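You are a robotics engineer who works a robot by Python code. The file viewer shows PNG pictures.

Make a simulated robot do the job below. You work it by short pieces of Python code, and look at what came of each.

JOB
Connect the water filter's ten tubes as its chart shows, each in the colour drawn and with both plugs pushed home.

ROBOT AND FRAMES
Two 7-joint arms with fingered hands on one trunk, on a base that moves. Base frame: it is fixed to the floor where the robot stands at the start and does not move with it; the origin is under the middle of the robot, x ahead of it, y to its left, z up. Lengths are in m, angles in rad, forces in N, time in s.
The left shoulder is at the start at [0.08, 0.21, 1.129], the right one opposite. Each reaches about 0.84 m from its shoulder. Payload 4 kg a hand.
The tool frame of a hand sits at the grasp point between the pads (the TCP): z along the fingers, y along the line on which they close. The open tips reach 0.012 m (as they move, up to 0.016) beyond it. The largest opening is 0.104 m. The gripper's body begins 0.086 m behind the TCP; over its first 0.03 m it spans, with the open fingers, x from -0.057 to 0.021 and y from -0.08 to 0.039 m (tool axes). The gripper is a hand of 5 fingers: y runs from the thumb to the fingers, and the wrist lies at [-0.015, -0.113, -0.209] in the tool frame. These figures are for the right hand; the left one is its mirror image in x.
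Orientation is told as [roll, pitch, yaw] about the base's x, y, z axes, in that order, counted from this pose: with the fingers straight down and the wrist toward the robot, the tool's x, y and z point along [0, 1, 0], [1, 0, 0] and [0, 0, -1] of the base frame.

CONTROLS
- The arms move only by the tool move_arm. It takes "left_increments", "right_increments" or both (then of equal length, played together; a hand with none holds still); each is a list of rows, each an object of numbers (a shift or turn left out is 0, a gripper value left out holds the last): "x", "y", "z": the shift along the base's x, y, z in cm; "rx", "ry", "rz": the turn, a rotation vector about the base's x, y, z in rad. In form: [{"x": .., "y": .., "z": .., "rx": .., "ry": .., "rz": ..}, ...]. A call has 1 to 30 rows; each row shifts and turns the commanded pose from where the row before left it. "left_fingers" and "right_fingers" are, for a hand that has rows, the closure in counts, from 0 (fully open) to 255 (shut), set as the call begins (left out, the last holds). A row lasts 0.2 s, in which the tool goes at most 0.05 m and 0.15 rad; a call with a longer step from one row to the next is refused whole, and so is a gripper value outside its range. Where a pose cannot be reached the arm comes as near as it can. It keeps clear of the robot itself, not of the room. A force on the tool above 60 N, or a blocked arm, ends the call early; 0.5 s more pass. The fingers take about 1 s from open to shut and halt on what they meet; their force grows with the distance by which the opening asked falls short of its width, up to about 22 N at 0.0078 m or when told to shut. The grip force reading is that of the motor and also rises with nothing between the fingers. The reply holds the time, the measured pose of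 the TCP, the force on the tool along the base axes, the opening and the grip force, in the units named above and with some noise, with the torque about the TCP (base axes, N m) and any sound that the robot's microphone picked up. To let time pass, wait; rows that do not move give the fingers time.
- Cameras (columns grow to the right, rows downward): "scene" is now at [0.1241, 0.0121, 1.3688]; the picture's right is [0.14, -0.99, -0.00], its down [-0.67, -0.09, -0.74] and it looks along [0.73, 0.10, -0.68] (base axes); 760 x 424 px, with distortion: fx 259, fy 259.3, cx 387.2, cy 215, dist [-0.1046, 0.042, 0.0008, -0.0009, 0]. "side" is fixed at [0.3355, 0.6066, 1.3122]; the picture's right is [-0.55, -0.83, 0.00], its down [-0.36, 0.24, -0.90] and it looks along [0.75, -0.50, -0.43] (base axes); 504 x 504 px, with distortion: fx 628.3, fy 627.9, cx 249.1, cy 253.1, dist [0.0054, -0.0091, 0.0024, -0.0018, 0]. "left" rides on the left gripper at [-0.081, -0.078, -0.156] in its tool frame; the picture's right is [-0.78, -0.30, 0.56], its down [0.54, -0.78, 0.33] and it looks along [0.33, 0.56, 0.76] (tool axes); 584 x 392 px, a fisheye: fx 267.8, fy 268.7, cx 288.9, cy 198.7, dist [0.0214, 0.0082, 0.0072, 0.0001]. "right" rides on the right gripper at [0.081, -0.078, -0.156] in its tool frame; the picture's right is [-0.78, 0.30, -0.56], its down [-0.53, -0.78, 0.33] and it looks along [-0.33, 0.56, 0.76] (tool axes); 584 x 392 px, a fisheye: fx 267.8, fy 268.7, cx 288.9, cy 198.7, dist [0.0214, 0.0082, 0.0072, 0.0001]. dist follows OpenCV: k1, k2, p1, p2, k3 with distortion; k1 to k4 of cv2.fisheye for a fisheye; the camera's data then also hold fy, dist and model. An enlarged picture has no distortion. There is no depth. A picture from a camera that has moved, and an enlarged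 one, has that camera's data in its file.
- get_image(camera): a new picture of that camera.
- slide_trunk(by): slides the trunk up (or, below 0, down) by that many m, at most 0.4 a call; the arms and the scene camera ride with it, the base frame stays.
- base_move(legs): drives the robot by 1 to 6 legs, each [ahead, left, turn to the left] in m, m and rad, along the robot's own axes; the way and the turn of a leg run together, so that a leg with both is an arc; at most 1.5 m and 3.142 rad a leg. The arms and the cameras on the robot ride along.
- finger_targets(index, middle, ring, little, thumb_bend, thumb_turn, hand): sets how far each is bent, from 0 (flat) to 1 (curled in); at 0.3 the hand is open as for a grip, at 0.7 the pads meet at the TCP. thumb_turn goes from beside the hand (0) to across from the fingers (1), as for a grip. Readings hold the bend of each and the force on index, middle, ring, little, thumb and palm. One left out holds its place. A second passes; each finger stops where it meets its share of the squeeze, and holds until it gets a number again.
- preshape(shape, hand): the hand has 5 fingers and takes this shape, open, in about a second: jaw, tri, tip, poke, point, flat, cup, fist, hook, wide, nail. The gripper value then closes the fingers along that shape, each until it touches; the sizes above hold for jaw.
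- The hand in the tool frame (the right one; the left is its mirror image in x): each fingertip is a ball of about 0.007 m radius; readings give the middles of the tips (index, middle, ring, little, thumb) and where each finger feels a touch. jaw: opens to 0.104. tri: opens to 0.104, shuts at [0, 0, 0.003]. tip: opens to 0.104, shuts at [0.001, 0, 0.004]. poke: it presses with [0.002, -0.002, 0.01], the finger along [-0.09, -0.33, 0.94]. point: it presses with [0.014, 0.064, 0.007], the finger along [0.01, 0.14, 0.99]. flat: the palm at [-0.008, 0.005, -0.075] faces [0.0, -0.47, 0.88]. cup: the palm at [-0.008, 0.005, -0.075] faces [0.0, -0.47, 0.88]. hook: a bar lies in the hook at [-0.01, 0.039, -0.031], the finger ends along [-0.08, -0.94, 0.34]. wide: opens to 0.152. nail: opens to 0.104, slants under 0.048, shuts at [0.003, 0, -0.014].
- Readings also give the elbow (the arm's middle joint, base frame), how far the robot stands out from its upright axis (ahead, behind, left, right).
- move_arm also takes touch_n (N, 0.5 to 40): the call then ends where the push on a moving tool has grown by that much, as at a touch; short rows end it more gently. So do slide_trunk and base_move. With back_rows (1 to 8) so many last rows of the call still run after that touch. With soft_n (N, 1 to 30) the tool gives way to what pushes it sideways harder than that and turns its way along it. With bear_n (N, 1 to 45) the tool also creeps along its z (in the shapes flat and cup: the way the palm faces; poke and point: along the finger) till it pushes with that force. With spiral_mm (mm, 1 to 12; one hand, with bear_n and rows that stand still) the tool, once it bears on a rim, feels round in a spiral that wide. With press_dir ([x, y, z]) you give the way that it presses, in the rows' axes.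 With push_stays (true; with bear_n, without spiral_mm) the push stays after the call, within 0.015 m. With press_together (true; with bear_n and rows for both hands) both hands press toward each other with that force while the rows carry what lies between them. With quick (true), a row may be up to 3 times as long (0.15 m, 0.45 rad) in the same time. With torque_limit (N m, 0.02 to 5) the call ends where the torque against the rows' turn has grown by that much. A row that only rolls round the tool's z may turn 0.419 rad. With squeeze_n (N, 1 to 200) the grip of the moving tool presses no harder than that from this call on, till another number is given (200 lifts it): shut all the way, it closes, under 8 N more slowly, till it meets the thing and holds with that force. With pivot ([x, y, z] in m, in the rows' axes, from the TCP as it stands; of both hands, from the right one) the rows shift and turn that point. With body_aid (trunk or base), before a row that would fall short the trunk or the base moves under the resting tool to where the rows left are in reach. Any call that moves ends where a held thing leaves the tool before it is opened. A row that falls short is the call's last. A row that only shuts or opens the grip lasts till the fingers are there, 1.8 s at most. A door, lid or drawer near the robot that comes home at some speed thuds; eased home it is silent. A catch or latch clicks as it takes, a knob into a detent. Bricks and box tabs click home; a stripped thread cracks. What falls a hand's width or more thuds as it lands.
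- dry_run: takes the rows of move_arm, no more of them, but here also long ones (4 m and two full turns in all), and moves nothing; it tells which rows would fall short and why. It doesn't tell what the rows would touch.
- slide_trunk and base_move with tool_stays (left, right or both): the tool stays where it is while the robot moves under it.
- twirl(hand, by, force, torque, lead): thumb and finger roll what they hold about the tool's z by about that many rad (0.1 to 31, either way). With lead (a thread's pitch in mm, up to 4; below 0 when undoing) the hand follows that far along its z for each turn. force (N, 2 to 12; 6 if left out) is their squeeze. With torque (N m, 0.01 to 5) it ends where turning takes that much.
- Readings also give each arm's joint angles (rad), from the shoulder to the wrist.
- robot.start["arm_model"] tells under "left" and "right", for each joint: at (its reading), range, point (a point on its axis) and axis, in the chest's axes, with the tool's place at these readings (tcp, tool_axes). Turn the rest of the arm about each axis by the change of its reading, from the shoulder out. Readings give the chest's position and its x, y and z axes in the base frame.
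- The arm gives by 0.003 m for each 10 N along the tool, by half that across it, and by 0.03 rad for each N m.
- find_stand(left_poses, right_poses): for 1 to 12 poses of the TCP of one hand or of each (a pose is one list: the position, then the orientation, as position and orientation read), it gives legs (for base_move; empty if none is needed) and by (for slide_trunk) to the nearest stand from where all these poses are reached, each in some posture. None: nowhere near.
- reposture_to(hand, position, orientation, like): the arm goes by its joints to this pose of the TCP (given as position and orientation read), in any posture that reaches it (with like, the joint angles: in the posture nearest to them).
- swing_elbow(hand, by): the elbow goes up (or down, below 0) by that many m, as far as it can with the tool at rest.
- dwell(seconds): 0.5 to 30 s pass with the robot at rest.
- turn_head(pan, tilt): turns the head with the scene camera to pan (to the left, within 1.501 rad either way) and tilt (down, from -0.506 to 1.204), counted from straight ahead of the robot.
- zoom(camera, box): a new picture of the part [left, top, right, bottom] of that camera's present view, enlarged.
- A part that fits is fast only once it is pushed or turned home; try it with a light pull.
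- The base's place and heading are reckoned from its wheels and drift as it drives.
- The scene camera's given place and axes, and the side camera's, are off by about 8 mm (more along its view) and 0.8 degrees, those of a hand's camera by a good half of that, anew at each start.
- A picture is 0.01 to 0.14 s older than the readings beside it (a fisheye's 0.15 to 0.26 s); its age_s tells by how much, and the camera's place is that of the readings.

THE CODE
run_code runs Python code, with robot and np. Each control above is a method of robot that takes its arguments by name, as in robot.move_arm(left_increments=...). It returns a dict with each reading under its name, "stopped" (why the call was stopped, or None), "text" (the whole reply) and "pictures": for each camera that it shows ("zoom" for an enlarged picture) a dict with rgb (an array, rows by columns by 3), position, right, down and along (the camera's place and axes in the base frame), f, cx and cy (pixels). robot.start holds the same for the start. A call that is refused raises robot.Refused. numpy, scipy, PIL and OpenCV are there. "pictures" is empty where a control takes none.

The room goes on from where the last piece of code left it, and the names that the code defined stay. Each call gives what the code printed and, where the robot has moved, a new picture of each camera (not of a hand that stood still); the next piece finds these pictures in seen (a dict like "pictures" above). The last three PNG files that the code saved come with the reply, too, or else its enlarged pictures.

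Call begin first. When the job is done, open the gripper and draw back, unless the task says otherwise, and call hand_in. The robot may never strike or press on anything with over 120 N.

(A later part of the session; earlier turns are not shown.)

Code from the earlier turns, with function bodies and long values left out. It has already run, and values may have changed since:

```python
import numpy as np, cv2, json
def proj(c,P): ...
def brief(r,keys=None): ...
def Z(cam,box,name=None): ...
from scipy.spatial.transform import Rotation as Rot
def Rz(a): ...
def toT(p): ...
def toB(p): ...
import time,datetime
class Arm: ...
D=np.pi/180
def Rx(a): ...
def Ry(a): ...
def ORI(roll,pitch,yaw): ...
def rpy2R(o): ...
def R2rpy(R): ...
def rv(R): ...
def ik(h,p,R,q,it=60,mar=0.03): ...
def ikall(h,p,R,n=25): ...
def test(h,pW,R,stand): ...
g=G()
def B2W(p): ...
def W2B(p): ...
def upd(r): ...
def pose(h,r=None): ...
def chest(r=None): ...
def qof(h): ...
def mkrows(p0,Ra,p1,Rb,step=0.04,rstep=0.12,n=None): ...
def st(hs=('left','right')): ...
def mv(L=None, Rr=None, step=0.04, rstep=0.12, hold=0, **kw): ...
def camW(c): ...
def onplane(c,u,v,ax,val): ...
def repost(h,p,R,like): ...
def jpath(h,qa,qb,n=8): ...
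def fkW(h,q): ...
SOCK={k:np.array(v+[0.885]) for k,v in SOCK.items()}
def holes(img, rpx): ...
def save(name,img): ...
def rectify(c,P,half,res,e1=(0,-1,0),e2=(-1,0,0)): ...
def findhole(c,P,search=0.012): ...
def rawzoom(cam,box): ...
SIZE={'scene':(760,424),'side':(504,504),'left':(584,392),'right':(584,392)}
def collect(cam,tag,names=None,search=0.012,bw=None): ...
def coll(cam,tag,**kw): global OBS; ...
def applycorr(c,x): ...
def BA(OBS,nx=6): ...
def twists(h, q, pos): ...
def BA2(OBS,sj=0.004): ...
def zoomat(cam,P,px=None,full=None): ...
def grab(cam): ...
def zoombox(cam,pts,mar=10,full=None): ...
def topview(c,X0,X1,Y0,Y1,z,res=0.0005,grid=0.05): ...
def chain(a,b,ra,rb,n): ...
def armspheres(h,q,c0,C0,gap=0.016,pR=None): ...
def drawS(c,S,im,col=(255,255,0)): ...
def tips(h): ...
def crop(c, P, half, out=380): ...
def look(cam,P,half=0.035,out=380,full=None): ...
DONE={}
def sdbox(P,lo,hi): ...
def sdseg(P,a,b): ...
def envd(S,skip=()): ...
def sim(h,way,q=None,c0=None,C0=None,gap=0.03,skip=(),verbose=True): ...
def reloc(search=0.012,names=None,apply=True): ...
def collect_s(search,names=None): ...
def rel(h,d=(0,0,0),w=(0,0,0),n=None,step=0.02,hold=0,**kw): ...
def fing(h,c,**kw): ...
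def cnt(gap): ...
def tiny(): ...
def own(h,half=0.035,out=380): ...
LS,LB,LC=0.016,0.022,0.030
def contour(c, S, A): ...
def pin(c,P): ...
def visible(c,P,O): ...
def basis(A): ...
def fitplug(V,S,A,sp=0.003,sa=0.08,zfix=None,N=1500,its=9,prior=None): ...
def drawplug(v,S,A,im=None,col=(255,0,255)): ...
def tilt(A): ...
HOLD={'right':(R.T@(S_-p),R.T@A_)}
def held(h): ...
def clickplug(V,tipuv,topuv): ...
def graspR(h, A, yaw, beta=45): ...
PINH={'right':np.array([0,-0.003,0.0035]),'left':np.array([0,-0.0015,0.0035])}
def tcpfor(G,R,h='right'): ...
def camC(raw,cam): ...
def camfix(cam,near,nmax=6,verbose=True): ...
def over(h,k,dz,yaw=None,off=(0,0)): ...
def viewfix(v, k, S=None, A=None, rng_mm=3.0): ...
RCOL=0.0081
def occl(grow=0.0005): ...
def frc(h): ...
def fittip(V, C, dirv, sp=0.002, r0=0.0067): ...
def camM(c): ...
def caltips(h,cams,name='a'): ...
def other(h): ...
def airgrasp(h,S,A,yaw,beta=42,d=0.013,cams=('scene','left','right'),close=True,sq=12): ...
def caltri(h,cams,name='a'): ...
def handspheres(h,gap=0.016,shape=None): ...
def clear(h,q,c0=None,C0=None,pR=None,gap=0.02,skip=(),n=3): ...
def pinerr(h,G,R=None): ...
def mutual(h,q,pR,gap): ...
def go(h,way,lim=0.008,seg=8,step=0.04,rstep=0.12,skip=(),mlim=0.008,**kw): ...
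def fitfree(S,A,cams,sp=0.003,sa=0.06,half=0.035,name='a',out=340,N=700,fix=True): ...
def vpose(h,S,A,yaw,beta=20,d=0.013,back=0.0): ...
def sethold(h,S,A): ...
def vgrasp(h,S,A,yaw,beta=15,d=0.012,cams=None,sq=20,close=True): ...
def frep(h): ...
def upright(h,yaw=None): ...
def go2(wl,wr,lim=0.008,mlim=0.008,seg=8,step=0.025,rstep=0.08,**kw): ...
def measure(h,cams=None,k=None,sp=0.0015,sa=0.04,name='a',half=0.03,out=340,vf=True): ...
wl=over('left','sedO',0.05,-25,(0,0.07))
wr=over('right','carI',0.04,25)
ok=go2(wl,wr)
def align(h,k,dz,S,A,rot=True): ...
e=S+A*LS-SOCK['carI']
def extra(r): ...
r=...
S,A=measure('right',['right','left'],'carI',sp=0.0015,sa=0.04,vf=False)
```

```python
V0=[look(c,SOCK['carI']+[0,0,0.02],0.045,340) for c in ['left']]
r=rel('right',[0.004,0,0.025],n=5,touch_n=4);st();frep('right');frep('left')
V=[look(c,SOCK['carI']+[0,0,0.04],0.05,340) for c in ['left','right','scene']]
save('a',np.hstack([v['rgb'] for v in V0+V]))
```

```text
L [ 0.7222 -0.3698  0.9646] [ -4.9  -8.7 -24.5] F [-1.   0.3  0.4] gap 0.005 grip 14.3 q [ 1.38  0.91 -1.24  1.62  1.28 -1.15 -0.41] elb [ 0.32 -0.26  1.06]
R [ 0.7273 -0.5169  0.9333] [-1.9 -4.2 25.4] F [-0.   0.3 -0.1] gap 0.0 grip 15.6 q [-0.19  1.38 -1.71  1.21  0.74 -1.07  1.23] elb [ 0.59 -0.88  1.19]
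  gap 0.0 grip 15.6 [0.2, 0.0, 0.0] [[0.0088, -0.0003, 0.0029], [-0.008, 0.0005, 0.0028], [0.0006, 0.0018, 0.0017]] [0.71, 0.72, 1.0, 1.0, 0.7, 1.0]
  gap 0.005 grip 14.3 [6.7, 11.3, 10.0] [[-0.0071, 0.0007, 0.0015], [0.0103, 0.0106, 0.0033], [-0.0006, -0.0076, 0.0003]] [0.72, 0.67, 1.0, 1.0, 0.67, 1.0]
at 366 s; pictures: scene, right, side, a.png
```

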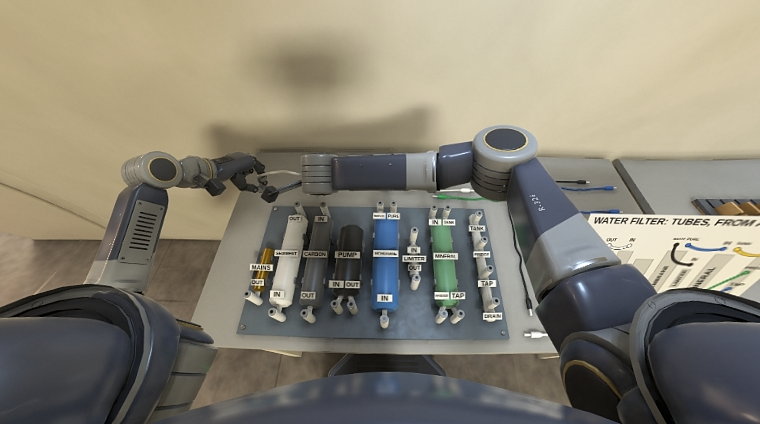

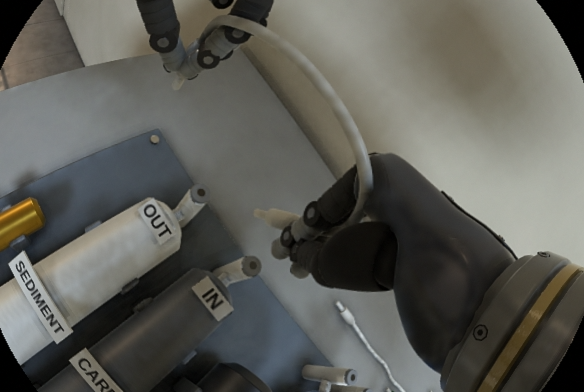

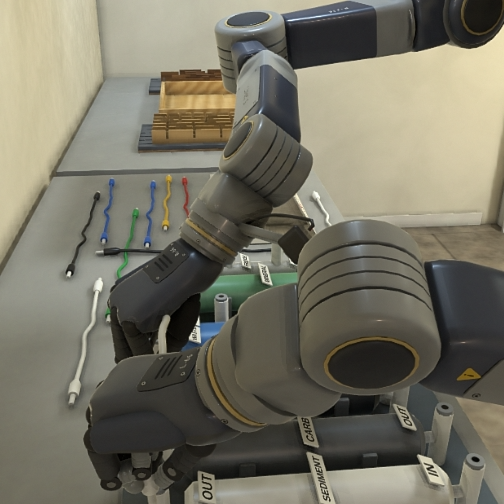

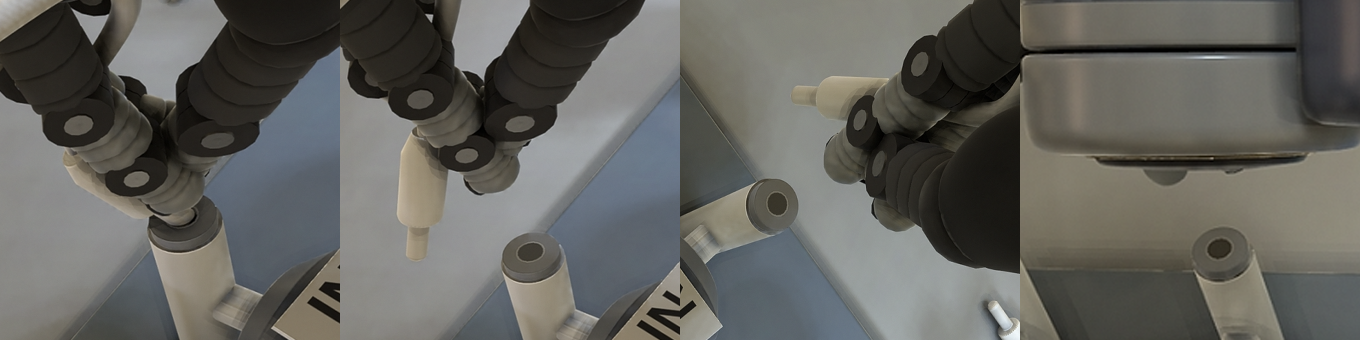

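```python
r=upd(robot.move_arm(left_increments=[{}],squeeze_n=14));frep('left')
ok=go2(([0.70,-0.42,1.05],ORI(-10,-5,-20)),([0.70,-0.57,1.0],ORI(10,-4,20)))
ok=ok and go2(([0.68,-0.56,1.15],ORI(-15,0,-10)),([0.68,-0.69,1.04],ORI(25,0,10)))
st();frep('left')
r=upd(robot.finger_targets(index=0.1,middle=0.6,thumb_bend=0.4,hand='right'));print(r['right_finger forces'],r['right_fingertips'])
v1=own('right',0.06,380)
r=rel('right',[0.0,-0.07,0.0],n=5,touch_n=3);frep('left')
r=upd(robot.dwell(seconds=1))
P=np.array([0.69,-0.66,1.0])
V=[look(cam,P,0.06) for cam in ['scene','side','right']]
save('a',np.hstack([v['rgb'] for v in V]+[v1['rgb']]))
```

```text
gap 0.004 grip 10.7 [8.6, 13.6, 7.8] [[-0.0078, 0.0011, 0.0026], [0.0091, 0.0107, 0.0049], [-0.0006, -0.0076, 0.0003]] [0.72, 0.66, 1.0, 1.0, 0.67, 1.0]
L [ 0.6784 -0.5611  1.1516] [-14.6   0.1  -9.9] F [-0.  -0.8 -0.3] gap 0.0017 grip 13.7 q [ 0.9   1.42 -1.    1.96  1.31 -1.54  0.84] elb [ 0.47 -0.25  1.18]
R [ 0.679  -0.6887  1.0417] [25.  -0.1  9.7] F [-0.1 -0.   0.3] gap 0.0 grip 21.8 q [ 0.63  1.39 -1.52  1.95  0.94 -1.08  1.39] elb [ 0.52 -1.1   1.19]
  gap 0.0017 grip 13.7 [8.0, 13.3, 10.1] [[-0.0067, 0.0009, 0.0031], [0.0102, 0.0091, 0.0048], [-0.0015, -0.0075, 0.0019]] [0.71, 0.67, 1.0, 1.0, 0.68, 1.0]
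[0.2, 0.0, 0.1, 0.0, 0.1, 0.1] [[0.004, 0.0215, 0.0081], [-0.0112, 0.0048, 0.0001], [-0.0246, -0.0038, -0.0662], [-0.0368, -0.0047, -0.07], [-0.0058, -0.0404, 0.003]]
  gap 0.0017 grip 14.0 [7.9, 13.3, 10.7] [[-0.0067, 0.0009, 0.0031], [0.0102, 0.0091, 0.0048], [-0.0015, -0.0075, 0.0019]] [0.71, 0.67, 1.0, 1.0, 0.68, 1.0]
at 386 s; pictures: scene, right, left, side, a.png
```

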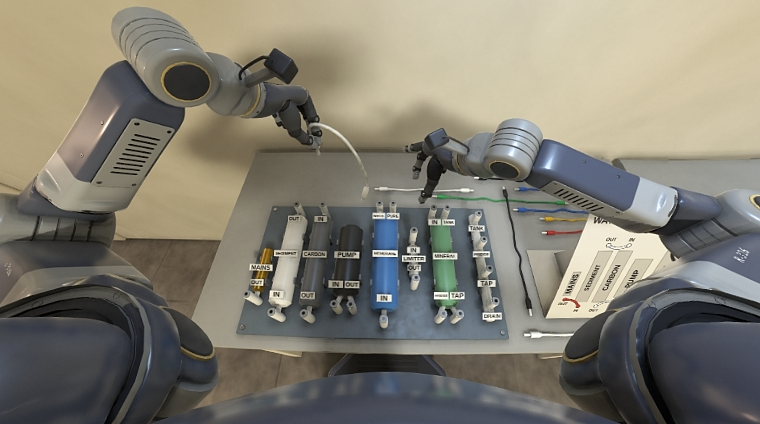

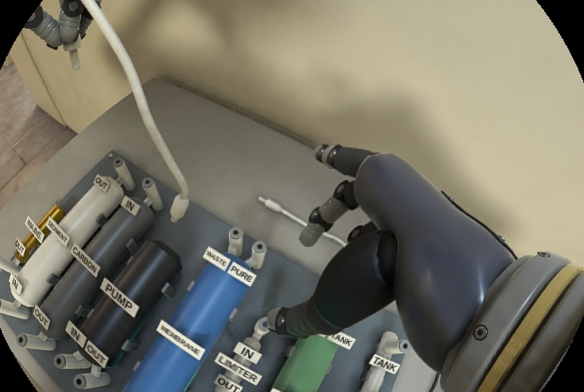

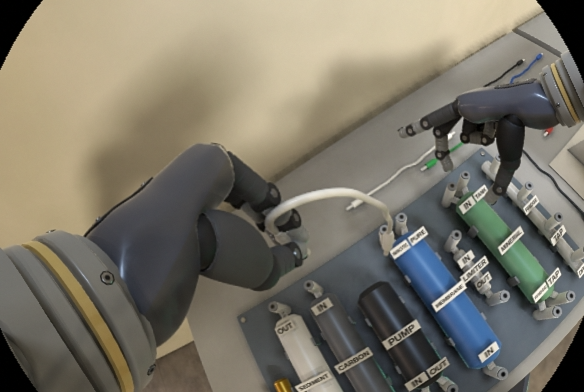

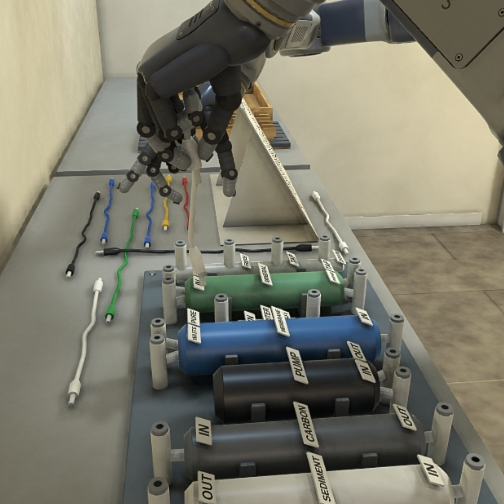

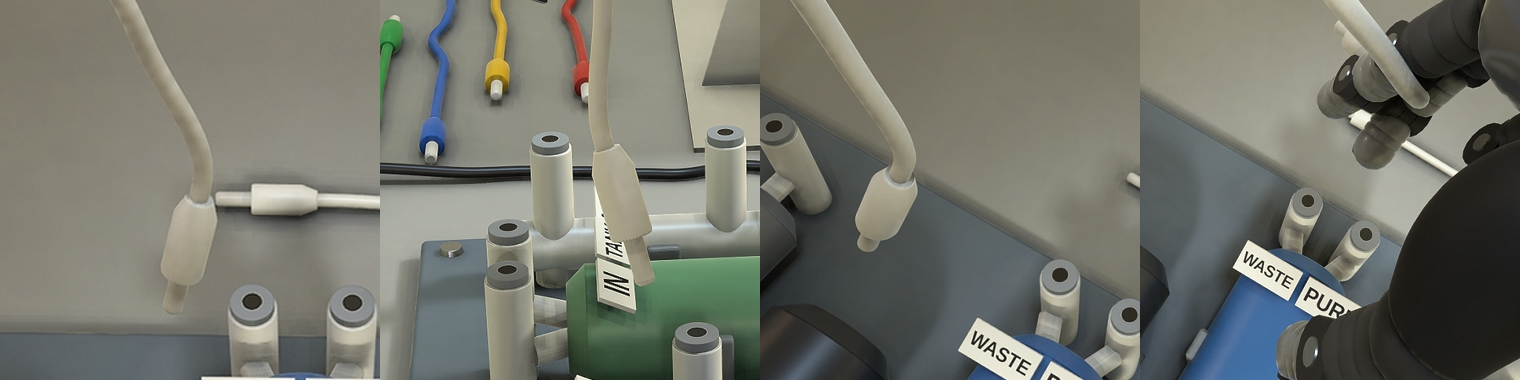

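```python
def vgrasp(h,S,A,yaw,beta=15,d=0.012,cams=None,sq=8,close=True,ask=0.0025):
    cams=cams or ['scene',h]
    if g.r[h+'_finger_gap']<0.028 or g.r[h+'_finger_gap']>0.04: fing(h,cnt(0.034))
    if not go(h,vpose(h,S,A,yaw,beta,d,back=0.04)): return
    S,A=fitfree(S,A,cams,0.002,0.04,name='a',fix=False)
    if min(g.sc)<8: print('poor fit');return
    if not go(h,vpose(h,S,A,yaw,beta,d),step=0.01): return
    for it in range(2):
        S,A=fitfree(S,A,cams,0.002,0.04,name='a');e=pinerr(h,S-A*d);g.SA=(S,A)
        if min(g.sc)<8 or np.linalg.norm(e)>0.008: print('poor fit');return
        if np.linalg.norm(e)>0.0008: rel(h,e,n=1,hold=1)
        if np.linalg.norm(e)<0.003: break
    if not close: return
    r=fing(h,cnt(ask),squeeze_n=sq);frep(h)
    r=upd(robot.dwell(seconds=1));frep(h)
    p,R=pose(h);HOLD[h]=(PINH[h]+[0,0.002,d+0.001],np.array([0,-0.09,1])/1.004)
    measure(h,sp=0.002,sa=0.1)
    return True
r=upd(robot.preshape(shape='tri',hand='right'))
S,A=clickplug(V,[(172,311),(264,282),(106,247)],[(201,201),(226,148),(141,176)])
S,A,sc=fitplug(V,S,A,0.0015,0.04,N=600);print(S,A,sc)
vgrasp('right',S,A,10,beta=12,cams=['scene','right','side']);frep('left')
```

```text
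[ 0.6711 -0.6572  0.9844] [-0.2319  0.2429 -0.9419] [20.7, 28.8, 1.1]
free [ 0.6769 -0.6544  0.9806] moved [ 5.8  2.9 -3.8] axis [-0.233  0.297 -0.926] [4.0, 8.6, 32.6] t 395.7
poor fit
  gap 0.0018 grip 13.9 [8.0, 13.5, 10.7] [[-0.0067, 0.0009, 0.0031], [0.0102, 0.0091, 0.0048], [-0.0015, -0.0075, 0.0019]] [0.71, 0.67, 1.0, 1.0, 0.68, 1.0]
at 399 s; pictures: scene, right, side, a.png
```

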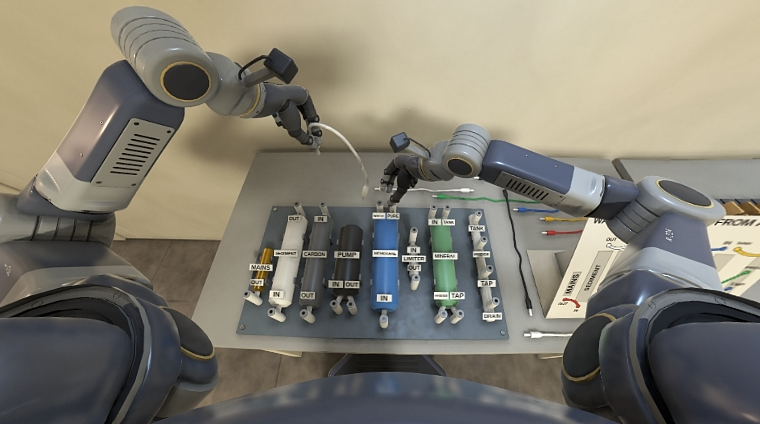

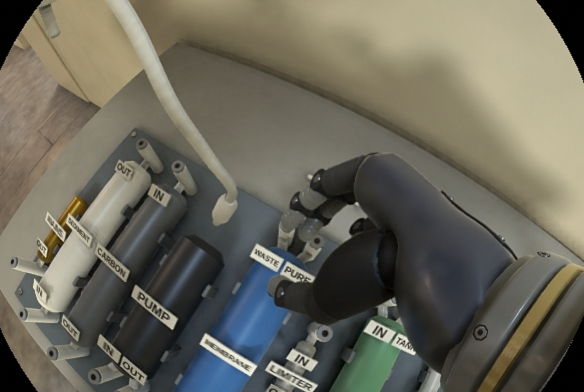

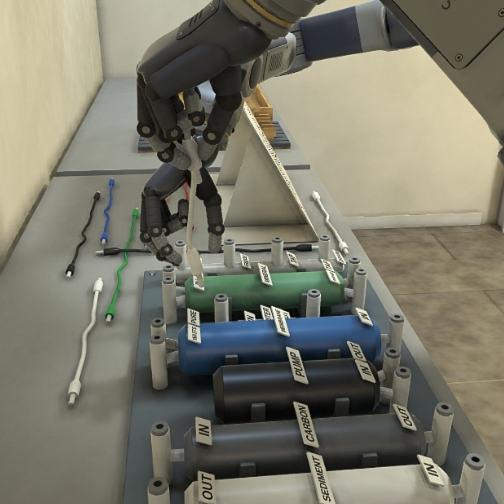

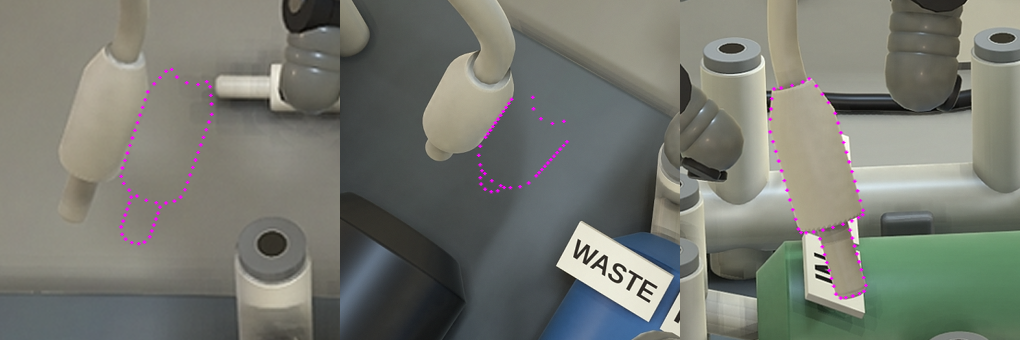

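```python
def coarse(V,S,A,span=0.02,dang=0.25,na=3,zfix=False):
    e1,e2=basis(A);O=occl();best=(-1,)
    gr=np.arange(-span,span+1e-6,0.001);gz=np.array([0.]) if zfix else gr
    Gd=np.stack(np.meshgrid(gr,gr,gz,indexing='ij'),-1).reshape(-1,3);pre=[]
    for v in V:
        k=v['f']/((S-v['position'])@v['along']);s=1000/k*1.0   # resample to 1 px per mm
        s=min(s*1.5,1);im=cv2.resize(v['rgb'],None,fx=s,fy=s,interpolation=cv2.INTER_AREA)
        b=cv2.GaussianBlur(cv2.cvtColor(im,cv2.COLOR_RGB2LAB).astype(np.float32),(0,0),1.0);gx=cv2.Sobel(b,cv2.CV_32F,1,0)*0.3;gy=cv2.Sobel(b,cv2.CV_32F,0,1)*0.3
        ch=[]
        for a in np.arange(12)*np.pi/12:
            e=np.maximum(np.linalg.norm(-gx*np.sin(a)+gy*np.cos(a),axis=-1)-np.linalg.norm(gx*np.cos(a)+gy*np.sin(a),axis=-1),0);ch.append(np.pad(e/(e+12),150))
        d=(pin(v,S+Gd)[0]-pin(v,S)[0])*s;m=int(min(70,np.abs(d).max()+1));d=np.clip(np.round(d).astype(int),-m,m)+m
        pre.append((s,ch,d,m))
    hyp=[A+a*e1+b*e2 for a in np.linspace(-dang,dang,na) for b in np.linspace(-dang,dang,na)] if not zfix else [Rz(a)@A for a in np.linspace(-dang,dang,2*na+1)]
    for a in hyp:
        a=a/np.linalg.norm(a);sc=0
        for v,(s,ch,d,m) in zip(V,pre):
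            P,T,OK,Wt=contour(v,S[None],a[None]);uv=pin(v,P[0])[0];t=pin(v,P[0]+T[0]*1e-3)[0]-uv;an=np.round(np.arctan2(t[:,1],t[:,0])/(np.pi/12)).astype(int)%12
            uv=np.round((uv+0.5)*s-0.5).astype(int)+150;M=np.zeros((2*m+1,2*m+1),np.float32)
            for (u,w),k,ok,wt in zip(uv,an,OK[0],Wt):
                pch=ch[k][w-m:w+m+1,u-m:u+m+1]
                if ok and pch.shape==M.shape: M+=wt*pch
            sc=sc+M[d[:,1],d[:,0]]
        sc=sc-(Gd**2).sum(1)/span**2*2
        i=sc.argmax()
        if sc[i]>best[0]: best=(sc[i],S+Gd[i],a)
    return best[1],best[2]
def fitfree(S,A,cams,sp=0.003,sa=0.06,half=0.035,name='a',out=340,N=700,fix=True,span=0,dang=0.12,na=3):
    fulls={c:(camfix(c,S,nmax=4,verbose=False) if (c!='side' and fix) else grab(c)) for c in cams}
    V=[look(c,S-A*0.006,half+span*0.7,out,full=fulls[c]) for c in cams]
    S1,A1=coarse(V,S,A,span,dang,na) if span else (S,A)
    S1,A1,sc=fitplug(V,S1,A1,sp,sa,N=N,its=8);print('free',S1,'moved',((S1-S)*1000).round(1),'axis',A1.round(3),sc,'t',g.r['time_s'])
    g.ims=[drawplug(v,S1,A1) for v in V];g.V=V;g.fulls=fulls;g.sc=sc
    if name: save(name,np.hstack(g.ims))
    return S1,A1
def vgrasp(h,S,A,yaw,beta=12,d=0.012,cams=None,sq=8,close=True,ask=0.0025):
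    cams=cams or ['scene',h]
    if g.r[h+'_finger_gap']<0.028 or g.r[h+'_finger_gap']>0.04: fing(h,cnt(0.034))
    if not go(h,vpose(h,S,A,yaw,beta,d,back=0.04)): return
    S,A=fitfree(S,A,cams,0.0012,0.05,name='a',fix=False,span=0.015);g.SA=(S,A)
    if sorted(g.sc)[-2]<10: print('poor fit');return
    if not go(h,vpose(h,S,A,yaw,beta,d),step=0.01): return
    for it in range(3):
        S,A=fitfree(S,A,cams,0.001,0.04,name='a',span=0.007,dang=0.08);e=pinerr(h,S-A*d);g.SA=(S,A)
        if sorted(g.sc)[-2]<10 or np.linalg.norm(e)>0.010: print('poor fit');return
        if np.linalg.norm(e)>0.0008: rel(h,e,n=1,hold=1)
        if np.linalg.norm(e)<0.0025: break
    if not close: return
    r=fing(h,cnt(ask),squeeze_n=sq);frep(h)
    r=upd(robot.dwell(seconds=1));frep(h)
    p,R=pose(h);HOLD[h]=(PINH[h]+[0,0.002,d+0.001],np.array([0,-0.09,1])/1.004)
    measure(h,sp=0.002,sa=0.1)
    return True
t=time.time();S,A=coarse(g.V,np.array([0.6769,-0.6544,0.9806]),np.array([-0.233,0.297,-0.926]),0.018,0.12);print(S,A,time.time()-t)
vgrasp('right',S,A,10,beta=12,cams=['scene','right','side']);frep('left')
```

```text
[ 0.6769 -0.6414  0.9876] [-0.233  0.297 -0.926] 0.3519139289855957
free [ 0.6776 -0.6405  0.9877] moved [0.7 0.9 0.1] axis [-0.243  0.276 -0.93 ] [11.0, 23.6, 30.8] t 404.6
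free [ 0.6777 -0.6395  0.9853] moved [ 0.1  1.  -2.3] axis [-0.239  0.301 -0.923] [8.2, 27.8, 35.0] t 411.1
  G-pinch in tool mm [-1.5 -0.3  2.6]
free [ 0.6774 -0.6388  0.9853] moved [-0.3  0.7  0. ] axis [-0.251  0.308 -0.918] [13.8, 30.1, 35.1] t 416.8
  G-pinch in tool mm [ 1.  -0.   0.1]
  gap 0.0071 grip 5.5 [1.6, 2.1, 3.5] [[0.007, 0.0131, 0.003], [-0.0088, 0.0087, 0.0045], [0.0001, -0.0108, 0.0025]] [0.67, 0.69, 0.96, 0.97, 0.68, 1.0]
  gap 0.0065 grip 5.5 [2.0, 2.7, 4.4] [[0.0088, 0.0117, 0.0022], [-0.0081, 0.0078, 0.0042], [0.0001, -0.0108, 0.0025]] [0.67, 0.69, 1.0, 1.0, 0.68, 1.0]

 right moved [-0.4  0.4 -0.8] tilt [-22.9  22. ] inhand [ 0.7 -1.7 16.8] [-0.13 -0.1   0.99] {'scene': 18.1, 'right': 18.4, 'left': 32.4, 'side': 28.4} [ 0.6722 -0.6306  0.9712] t 421.0
  gap 0.0018 grip 14.7 [8.2, 13.7, 10.9] [[-0.0067, 0.0009, 0.0031], [0.0102, 0.0091, 0.0048], [-0.0015, -0.0075, 0.0019]] [0.71, 0.67, 1.0, 1.0, 0.68, 1.0]
at 421 s; pictures: scene, right, side, a.png
```

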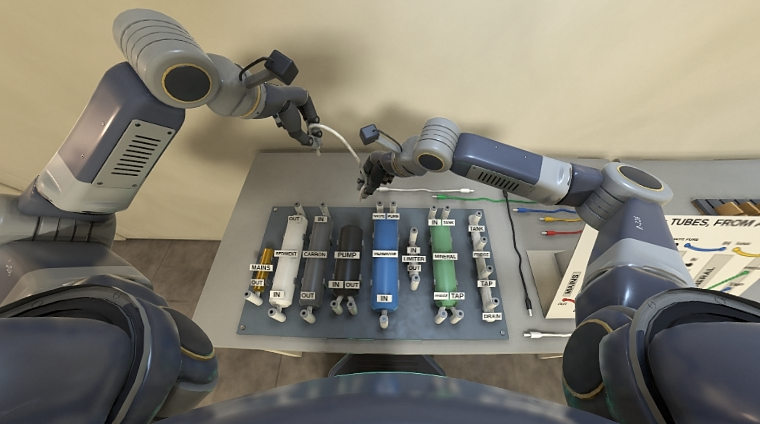

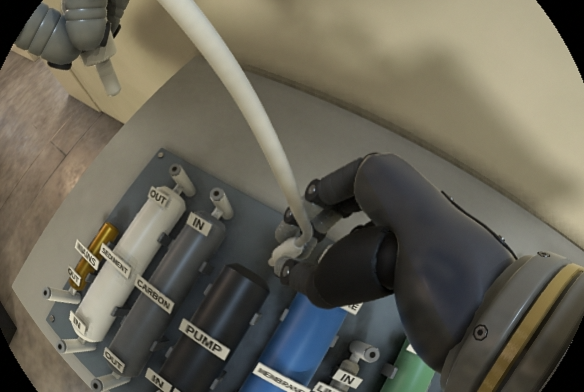

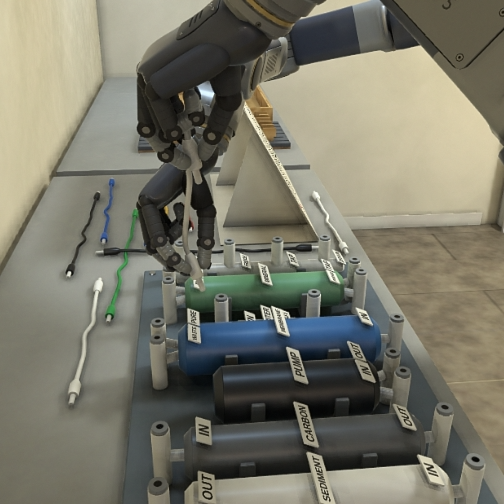

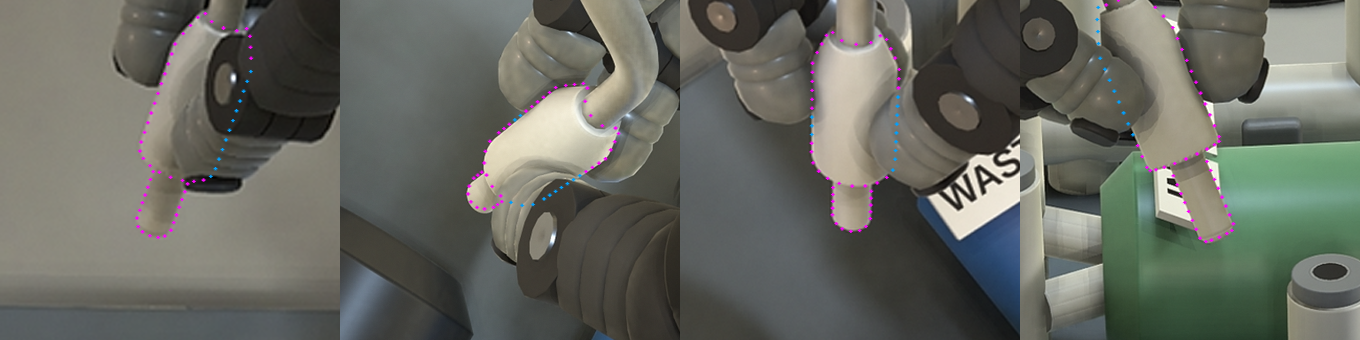

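```python
def center(h,k,cams=None,tol=0.0008):
    S,A=measure(h,cams,k,sp=0.002,sa=0.07,name='a')
    for it in range(3):
        if sorted(g.sc)[-1]<12 or len(g.sc)<2: print('poor');return None
        align(h,k,0.0035,S,A)
        S,A=measure(h,cams,k,sp=0.0012,sa=0.04,name='a');e=S+A*LS-SOCK[k]
        if np.linalg.norm(e[:2])<0.002 and np.abs(tilt(A)).max()<2.5: return e
    return None
ok=go2(([0.70,-0.45,1.08],ORI(-8,-5,-20)),([0.70,-0.58,1.0],ORI(8,-4,20)))
wl=over('left','sedO',0.05,-25,(0,0.07));wr=over('right','carI',0.04,25)
ok=ok and go2(wl,wr);frep('left');frep('right')
ok=ok and go('right',over('right','carI',0.009),step=0.01,lim=0.003)
e=center('right','carI',['right','left','scene']) if ok else None
if e is not None:
    rel('right',[-e[0],-e[1],0],n=1)
    r=rel('right',[0,0,-e[2]-0.003],n=4,hold=3,touch_n=3);print(pose('right')[0],frc('right'));frep('right')
    for i in range(3):
        r=rel('right',[0,0,-0.002],n=1,hold=3,squeeze_n=12);F=frc('right');print(pose('right')[0],F.round(1),extra(r));frep('right')
        if F[2]>8 or r['stopped']: break
    S,A=measure('right',['right','left'],'carI',sp=0.0015,sa=0.04,vf=False,name='b')
```

```text
gap 0.0018 grip 14.3 [8.2, 13.5, 10.6] [[-0.0067, 0.0009, 0.0031], [0.0102, 0.0091, 0.0048], [-0.0015, -0.0075, 0.0019]] [0.71, 0.67, 1.0, 1.0, 0.68, 1.0]
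  gap 0.0079 grip 5.4 [2.4, 2.3, 4.0] [[0.0088, 0.0117, 0.0022], [-0.009, 0.0068, 0.0028], [0.001, -0.0094, 0.003]] [0.67, 0.7, 1.0, 1.0, 0.67, 1.0]
 vf right [-0.   0.3]; vf left [0.  0.1]; vf scene [0.  0.2];
 right moved [0.2 0.8 2. ] tilt [-2.1  3. ] inhand [ 1.6 -0.9 14.9] [-0.07 -0.11  0.99] {'right': 26.7, 'left': 18.6, 'scene': 6.5} ('tip-hole mm', array([-1.4,  2.2,  9.5])) t 426.5
 vf right [-0.   0.2]; vf left [-0. -0.];
 right moved [ 0.3  0.4 -1. ] tilt [-1.1  0.7] inhand [ 1.7 -0.6 16. ] [-0.05 -0.12  0.99] {'right': 27.7, 'left': 19.8} ('tip-hole mm', array([0.2, 0. , 4. ])) t 427.3
[ 0.7227 -0.5179  0.9114] [-0.3092 -0.1642  0.14  ]
  gap 0.0069 grip 5.4 [2.6, 2.6, 3.8] [[0.0089, 0.0105, 0.0043], [-0.0091, 0.0083, 0.0034], [0.0003, -0.0104, 0.0019]] [0.67, 0.7, 1.0, 1.0, 0.67, 1.0]
[ 0.7234 -0.5175  0.9113] [-0.5 -0.2  0.8] []
  gap 0.0068 grip 8.6 [5.0, 4.4, 6.6] [[0.0075, 0.011, 0.0037], [-0.0083, 0.0072, 0.0027], [0.0003, -0.0104, 0.0019]] [0.67, 0.7, 1.0, 1.0, 0.68, 1.0]
[ 0.7231 -0.5183  0.9104] [ 0.6 -0.2  2.5] []
  gap 0.0065 grip 11.7 [6.1, 6.0, 9.7] [[0.0082, 0.0105, 0.0036], [-0.0083, 0.0072, 0.0027], [0.0002, -0.0085, 0.0022]] [0.68, 0.7, 1.0, 1.0, 0.68, 1.0]
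[ 0.7246 -0.5181  0.9093] [ 0.2 -0.8  4.4] []
  gap 0.0064 grip 12.0 [6.3, 6.3, 10.2] [[0.0082, 0.0105, 0.0036], [-0.0083, 0.0072, 0.0027], [0.0002, -0.0085, 0.0022]] [0.68, 0.7, 1.0, 1.0, 0.68, 1.0]

 right moved [-0.3 -0.5  0.5] tilt [1.2 0.9] inhand [ 1.5 -1.  15.4] [-0.07 -0.09  0.99] {'right': 21.5, 'left': 16.5} ('tip-hole mm', array([ 1. , -0.8, -6.2])) t 432.2
at 433 s; pictures: scene, right, left, side, a.png, b.png
```

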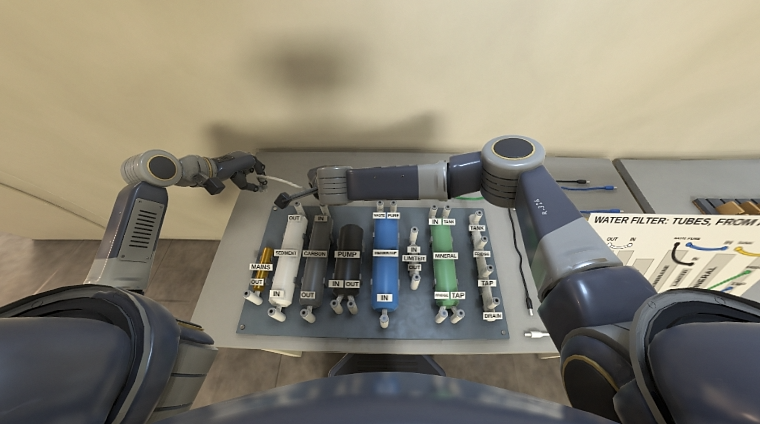

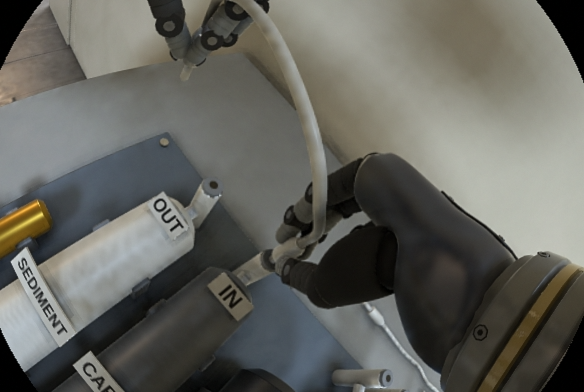

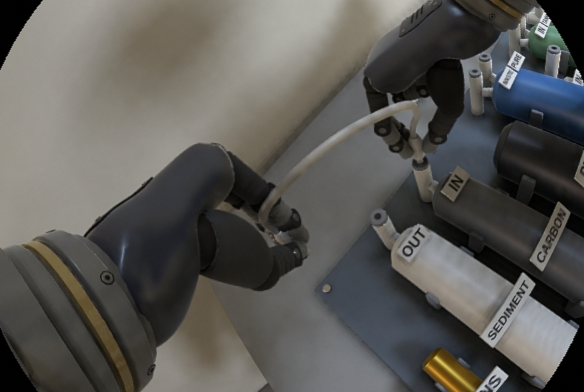

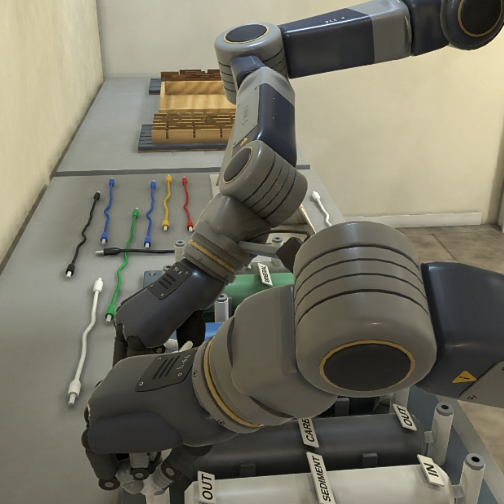

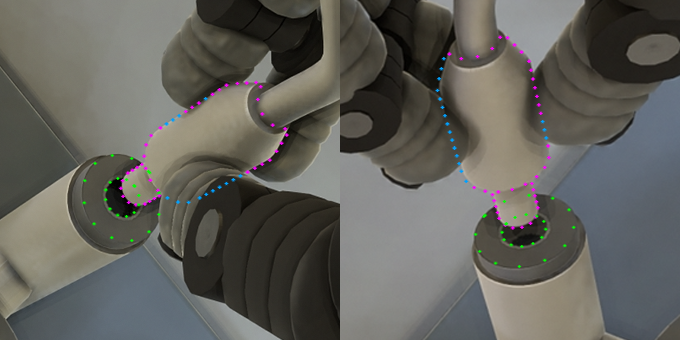

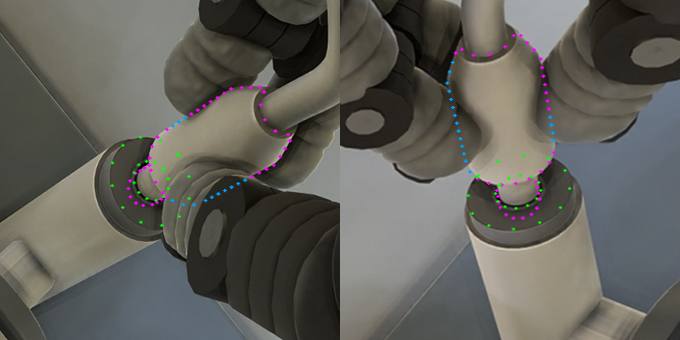

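```python
_contour0=contour;g.zmin=0
def contour(c,S,A):
    P,T,OK,Wt=_contour0(c,S,A)
    return P,T,OK&(P[...,2]>g.zmin),Wt
g.zmin=SOCK['carI'][2]+0.0003
for i in range(7):
    r=rel('right',[0,0,-0.002],n=1,hold=3);F=frc('right');print(pose('right')[0],F.round(1),extra(r));frep('right')
    if i%2==1: S,A=measure('right',['right','left'],'carI',sp=0.0012,sa=0.03,vf=False,name='b')
    if F[2]>13 or r['stopped'] or HOLD['right'][0][2]<0.011: break
S,A=measure('right',['right','left'],'carI',sp=0.0012,sa=0.03,vf=False,name='b')
```

```text
[ 0.7234 -0.5182  0.9067] [ 1.1 -0.5  3. ] []
  gap 0.0066 grip 10.9 [6.7, 6.5, 9.1] [[0.0082, 0.0105, 0.0036], [-0.0086, 0.0082, 0.0044], [0.0002, -0.0085, 0.0022]] [0.68, 0.7, 1.0, 1.0, 0.68, 1.0]
[ 0.7239 -0.5178  0.9057] [ 1.3 -0.2  3.3] []
  gap 0.0059 grip 10.4 [6.5, 6.8, 8.6] [[0.0082, 0.0105, 0.0036], [-0.0086, 0.0082, 0.0044], [0.0002, -0.0085, 0.0022]] [0.68, 0.7, 1.0, 1.0, 0.68, 1.0]

 right moved [ 0.2 -0.4  0.2] tilt [1.3 2. ] inhand [ 1.  -1.  15.2] [-0.05 -0.08  1.  ] {'right': 17.9, 'left': 10.5} ('tip-hole mm', array([ 0.5, -0.5, -9.6])) t 434.6
[ 0.7233 -0.5171  0.9036] [ 1.3 -1.6  5.9] []
  gap 0.0059 grip 10.9 [6.6, 7.5, 9.1] [[0.0082, 0.0105, 0.0036], [-0.009, 0.0086, 0.0027], [0.0002, -0.0085, 0.0022]] [0.68, 0.7, 1.0, 1.0, 0.68, 1.0]
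[ 0.724  -0.5184  0.9028] [ 1.2 -1.   7.5] []
  gap 0.0059 grip 10.6 [6.6, 7.4, 9.3] [[0.0082, 0.0105, 0.0036], [-0.0094, 0.0071, 0.0031], [0.0002, -0.0085, 0.0022]] [0.68, 0.7, 1.0, 1.0, 0.68, 1.0]

 right moved [0.2 0.9 1. ] tilt [1.3 0.2] inhand [ 1.8 -0.3 14.3] [-0.08 -0.09  0.99] {'right': 17.2, 'left': 11.6} ('tip-hole mm', array([  0.8,  -0.7, -11.5])) t 436.8
[ 0.7235 -0.5177  0.9024] [ 1.5 -1.5 10.1] []
  gap 0.0059 grip 11.1 [6.6, 7.8, 10.0] [[0.0082, 0.0105, 0.0036], [-0.0094, 0.0071, 0.0031], [0.0002, -0.0085, 0.0022]] [0.68, 0.7, 1.0, 1.0, 0.68, 1.0]
[ 0.7235 -0.5179  0.9018] [ 1.3 -1.7 11.9] []
  gap 0.0067 grip 10.8 [7.9, 7.6, 10.7] [[0.0082, 0.0105, 0.0036], [-0.0094, 0.0071, 0.0031], [0.0002, -0.0085, 0.0022]] [0.68, 0.7, 1.0, 1.0, 0.68, 1.0]

 right moved [ 0.9 -0.7 -0.6] tilt [0.8 0. ] inhand [ 0.8  0.1 14.8] [-0.08 -0.1   0.99] {'right': 17.6, 'left': 11.7} ('tip-hole mm', array([  1.1,  -0.9, -13.1])) t 438.8
[ 0.7236 -0.5166  0.9011] [ 0.8 -2.  13.1] []
  gap 0.0088 grip 12.3 [8.4, 7.9, 11.7] [[0.0082, 0.0105, 0.0036], [-0.0093, 0.0079, 0.0027], [0.0002, -0.0085, 0.0022]] [0.69, 0.7, 1.0, 1.0, 0.67, 1.0]

 right moved [ 0.  -1.1  0.4] tilt [ 0.4 -0.1] inhand [-0.2 -0.3 14.4] [-0.08 -0.11  0.99] {'right': 18.8, 'left': 11.6} ('tip-hole mm', array([  1.1,  -0.7, -13.4])) t 440.0
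at 440 s; pictures: scene, right, side, b.png
```

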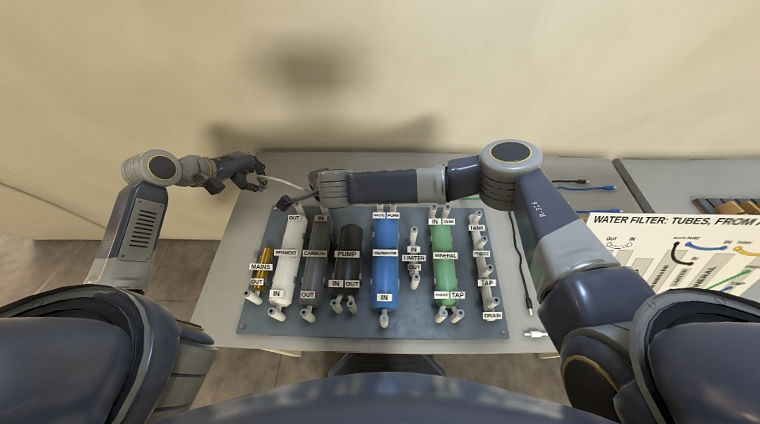

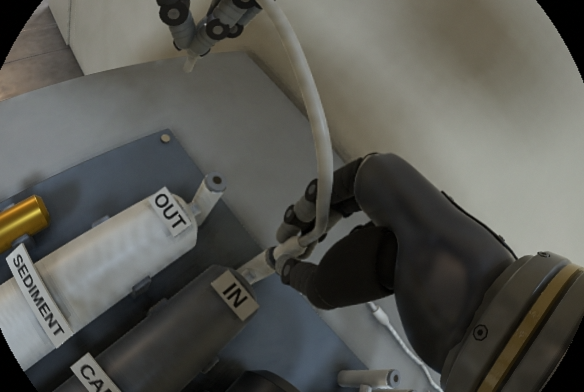

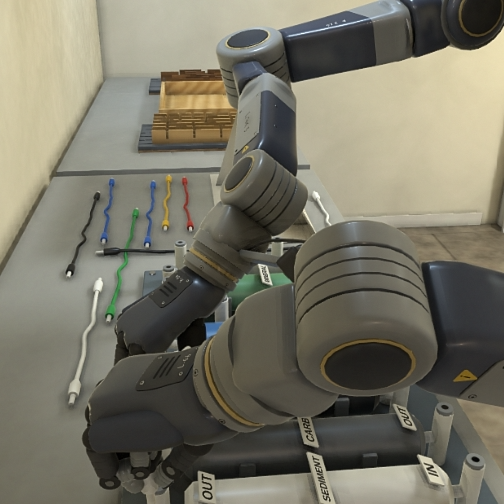

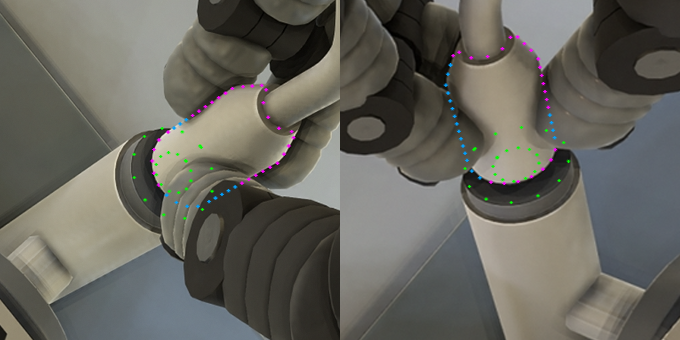

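```python
for i in range(6):
    r=rel('right',[0,0,-0.002],n=1,hold=3);F=frc('right');print(pose('right')[0],F.round(1),extra(r));frep('right')
    S,A=measure('right',['right','left'],'carI',sp=0.0012,sa=0.03,vf=False,name='b')
    if F[2]>21 or r['stopped'] or HOLD['right'][0][2]<0.011 or S[2]-SOCK['carI'][2]<0.0003: break
```

```text
[ 0.7238 -0.5183  0.8963] [ 0.4 -1.8 10.7] ['heard: snap']
  gap 0.0088 grip 12.3 [8.4, 7.3, 11.1] [[0.0082, 0.0105, 0.0036], [-0.0093, 0.0079, 0.0027], [0.0002, -0.0085, 0.0022]] [0.68, 0.7, 1.0, 1.0, 0.67, 1.0]

 right moved [0.1 1.2 0.7] tilt [ 0.5 -1. ] inhand [ 0.9  0.4 13.8] [-0.09 -0.12  0.99] {'right': 14.0, 'left': 5.1} ('tip-hole mm', array([  1.4,  -1.4, -17.5])) t 441.0
at 442 s; pictures: scene, right, side, b.png
```

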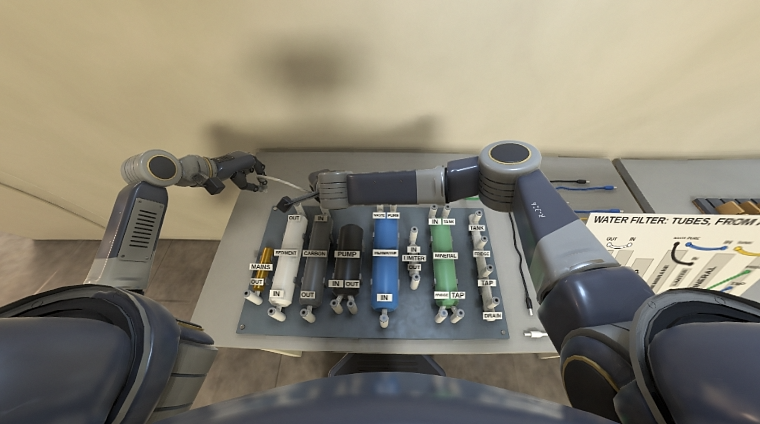

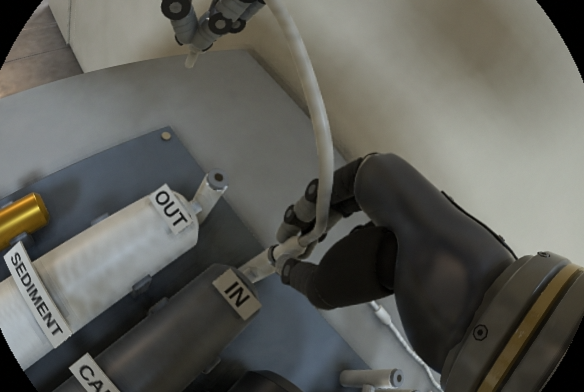

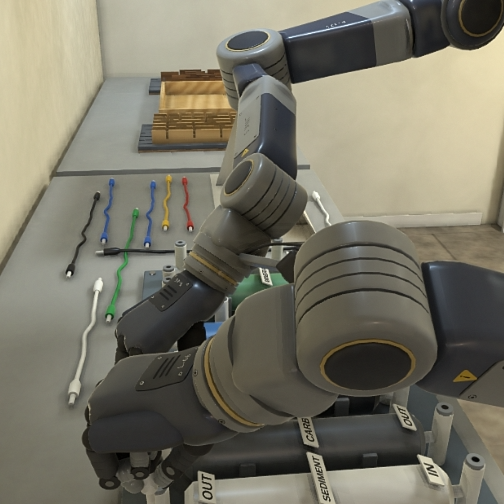

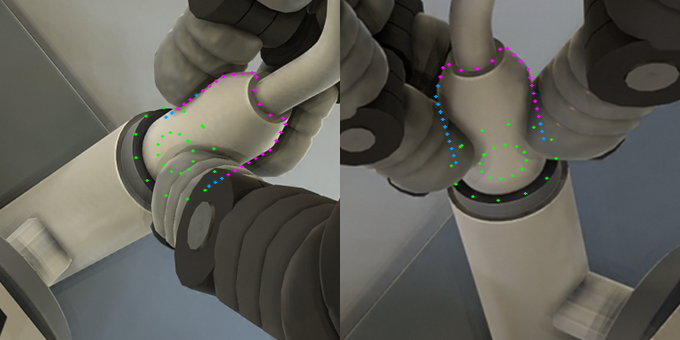

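```python
def pulltest(h,fmax=-3.0):
    z0=None
    for i in range(14):
        F=frc(h)
        if F[2]<fmax: break
        r=rel(h,[0,0,float(np.clip((F[2]-fmax)*0.0006,0.001,0.005))],n=1,hold=3)
        if z0 is None and frc(h)[2]<1: z0=pose(h)[0][2]
        if z0 is not None and pose(h)[0][2]-z0>0.005: break
    print('  pull: F',frc(h).round(1),'z',pose(h)[0][2].round(4),'z0',z0)
    return frc(h)[2]<fmax+0.3
print(pulltest('right'))
S,A=measure('right',['right','left'],'carI',sp=0.0012,sa=0.03,vf=False,name='b')
rel('right',[0,0,-0.002],n=1)
fing('right',cnt(0.026));DONE['carI']='white';g.zmin=0
p,R=pose('right')
rel('right',[0,0,0.015],n=1)
rel('right',-R[:,0]*0.045+[0,0,0.02],n=3,touch_n=4)
go('right',([0.74,-0.63,0.98],ORI(25,0,25)));st();frep('left')
V=[look(c,SOCK['carI']+[0,0,0.01],0.03,340) for c in ['left','right','scene']]
save('a',np.hstack([v['rgb'] for v in V]))
```

```text
pull: F [ 2.8  0.2 -3.3] z 0.8999 z0 0.8992
True

 right moved [-0.8 -0.  -1.9] tilt [ 2.6 -0.2] inhand [ 1.1 -0.5 15.6] [-0.09 -0.06  0.99] {'right': 12.4, 'left': 3.9} ('tip-hole mm', array([  1.4,  -1.4, -15.8])) t 446.6
L [ 0.7227 -0.37    0.9641] [ -5.1  -8.7 -25. ] F [0.6 0.6 0.1] gap 0.0018 grip 14.3 q [ 1.37  0.91 -1.23  1.61  1.29 -1.16 -0.43] elb [ 0.32 -0.26  1.05]
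R [ 0.741  -0.6302  0.9798] [25.2 -0.1 24.7] F [-0.1  0.  -0.1] gap 0.027 grip 0.1 q [ 0.41  1.37 -1.64  1.49  1.21 -0.73  0.9 ] elb [ 0.56 -1.04  1.18]
  gap 0.0018 grip 14.3 [8.6, 13.6, 10.8] [[-0.0067, 0.0009, 0.0031], [0.0102, 0.0091, 0.0048], [-0.0015, -0.0075, 0.0019]] [0.71, 0.67, 1.0, 1.0, 0.68, 1.0]
at 454 s; pictures: scene, right, side, b.png, a.png
```

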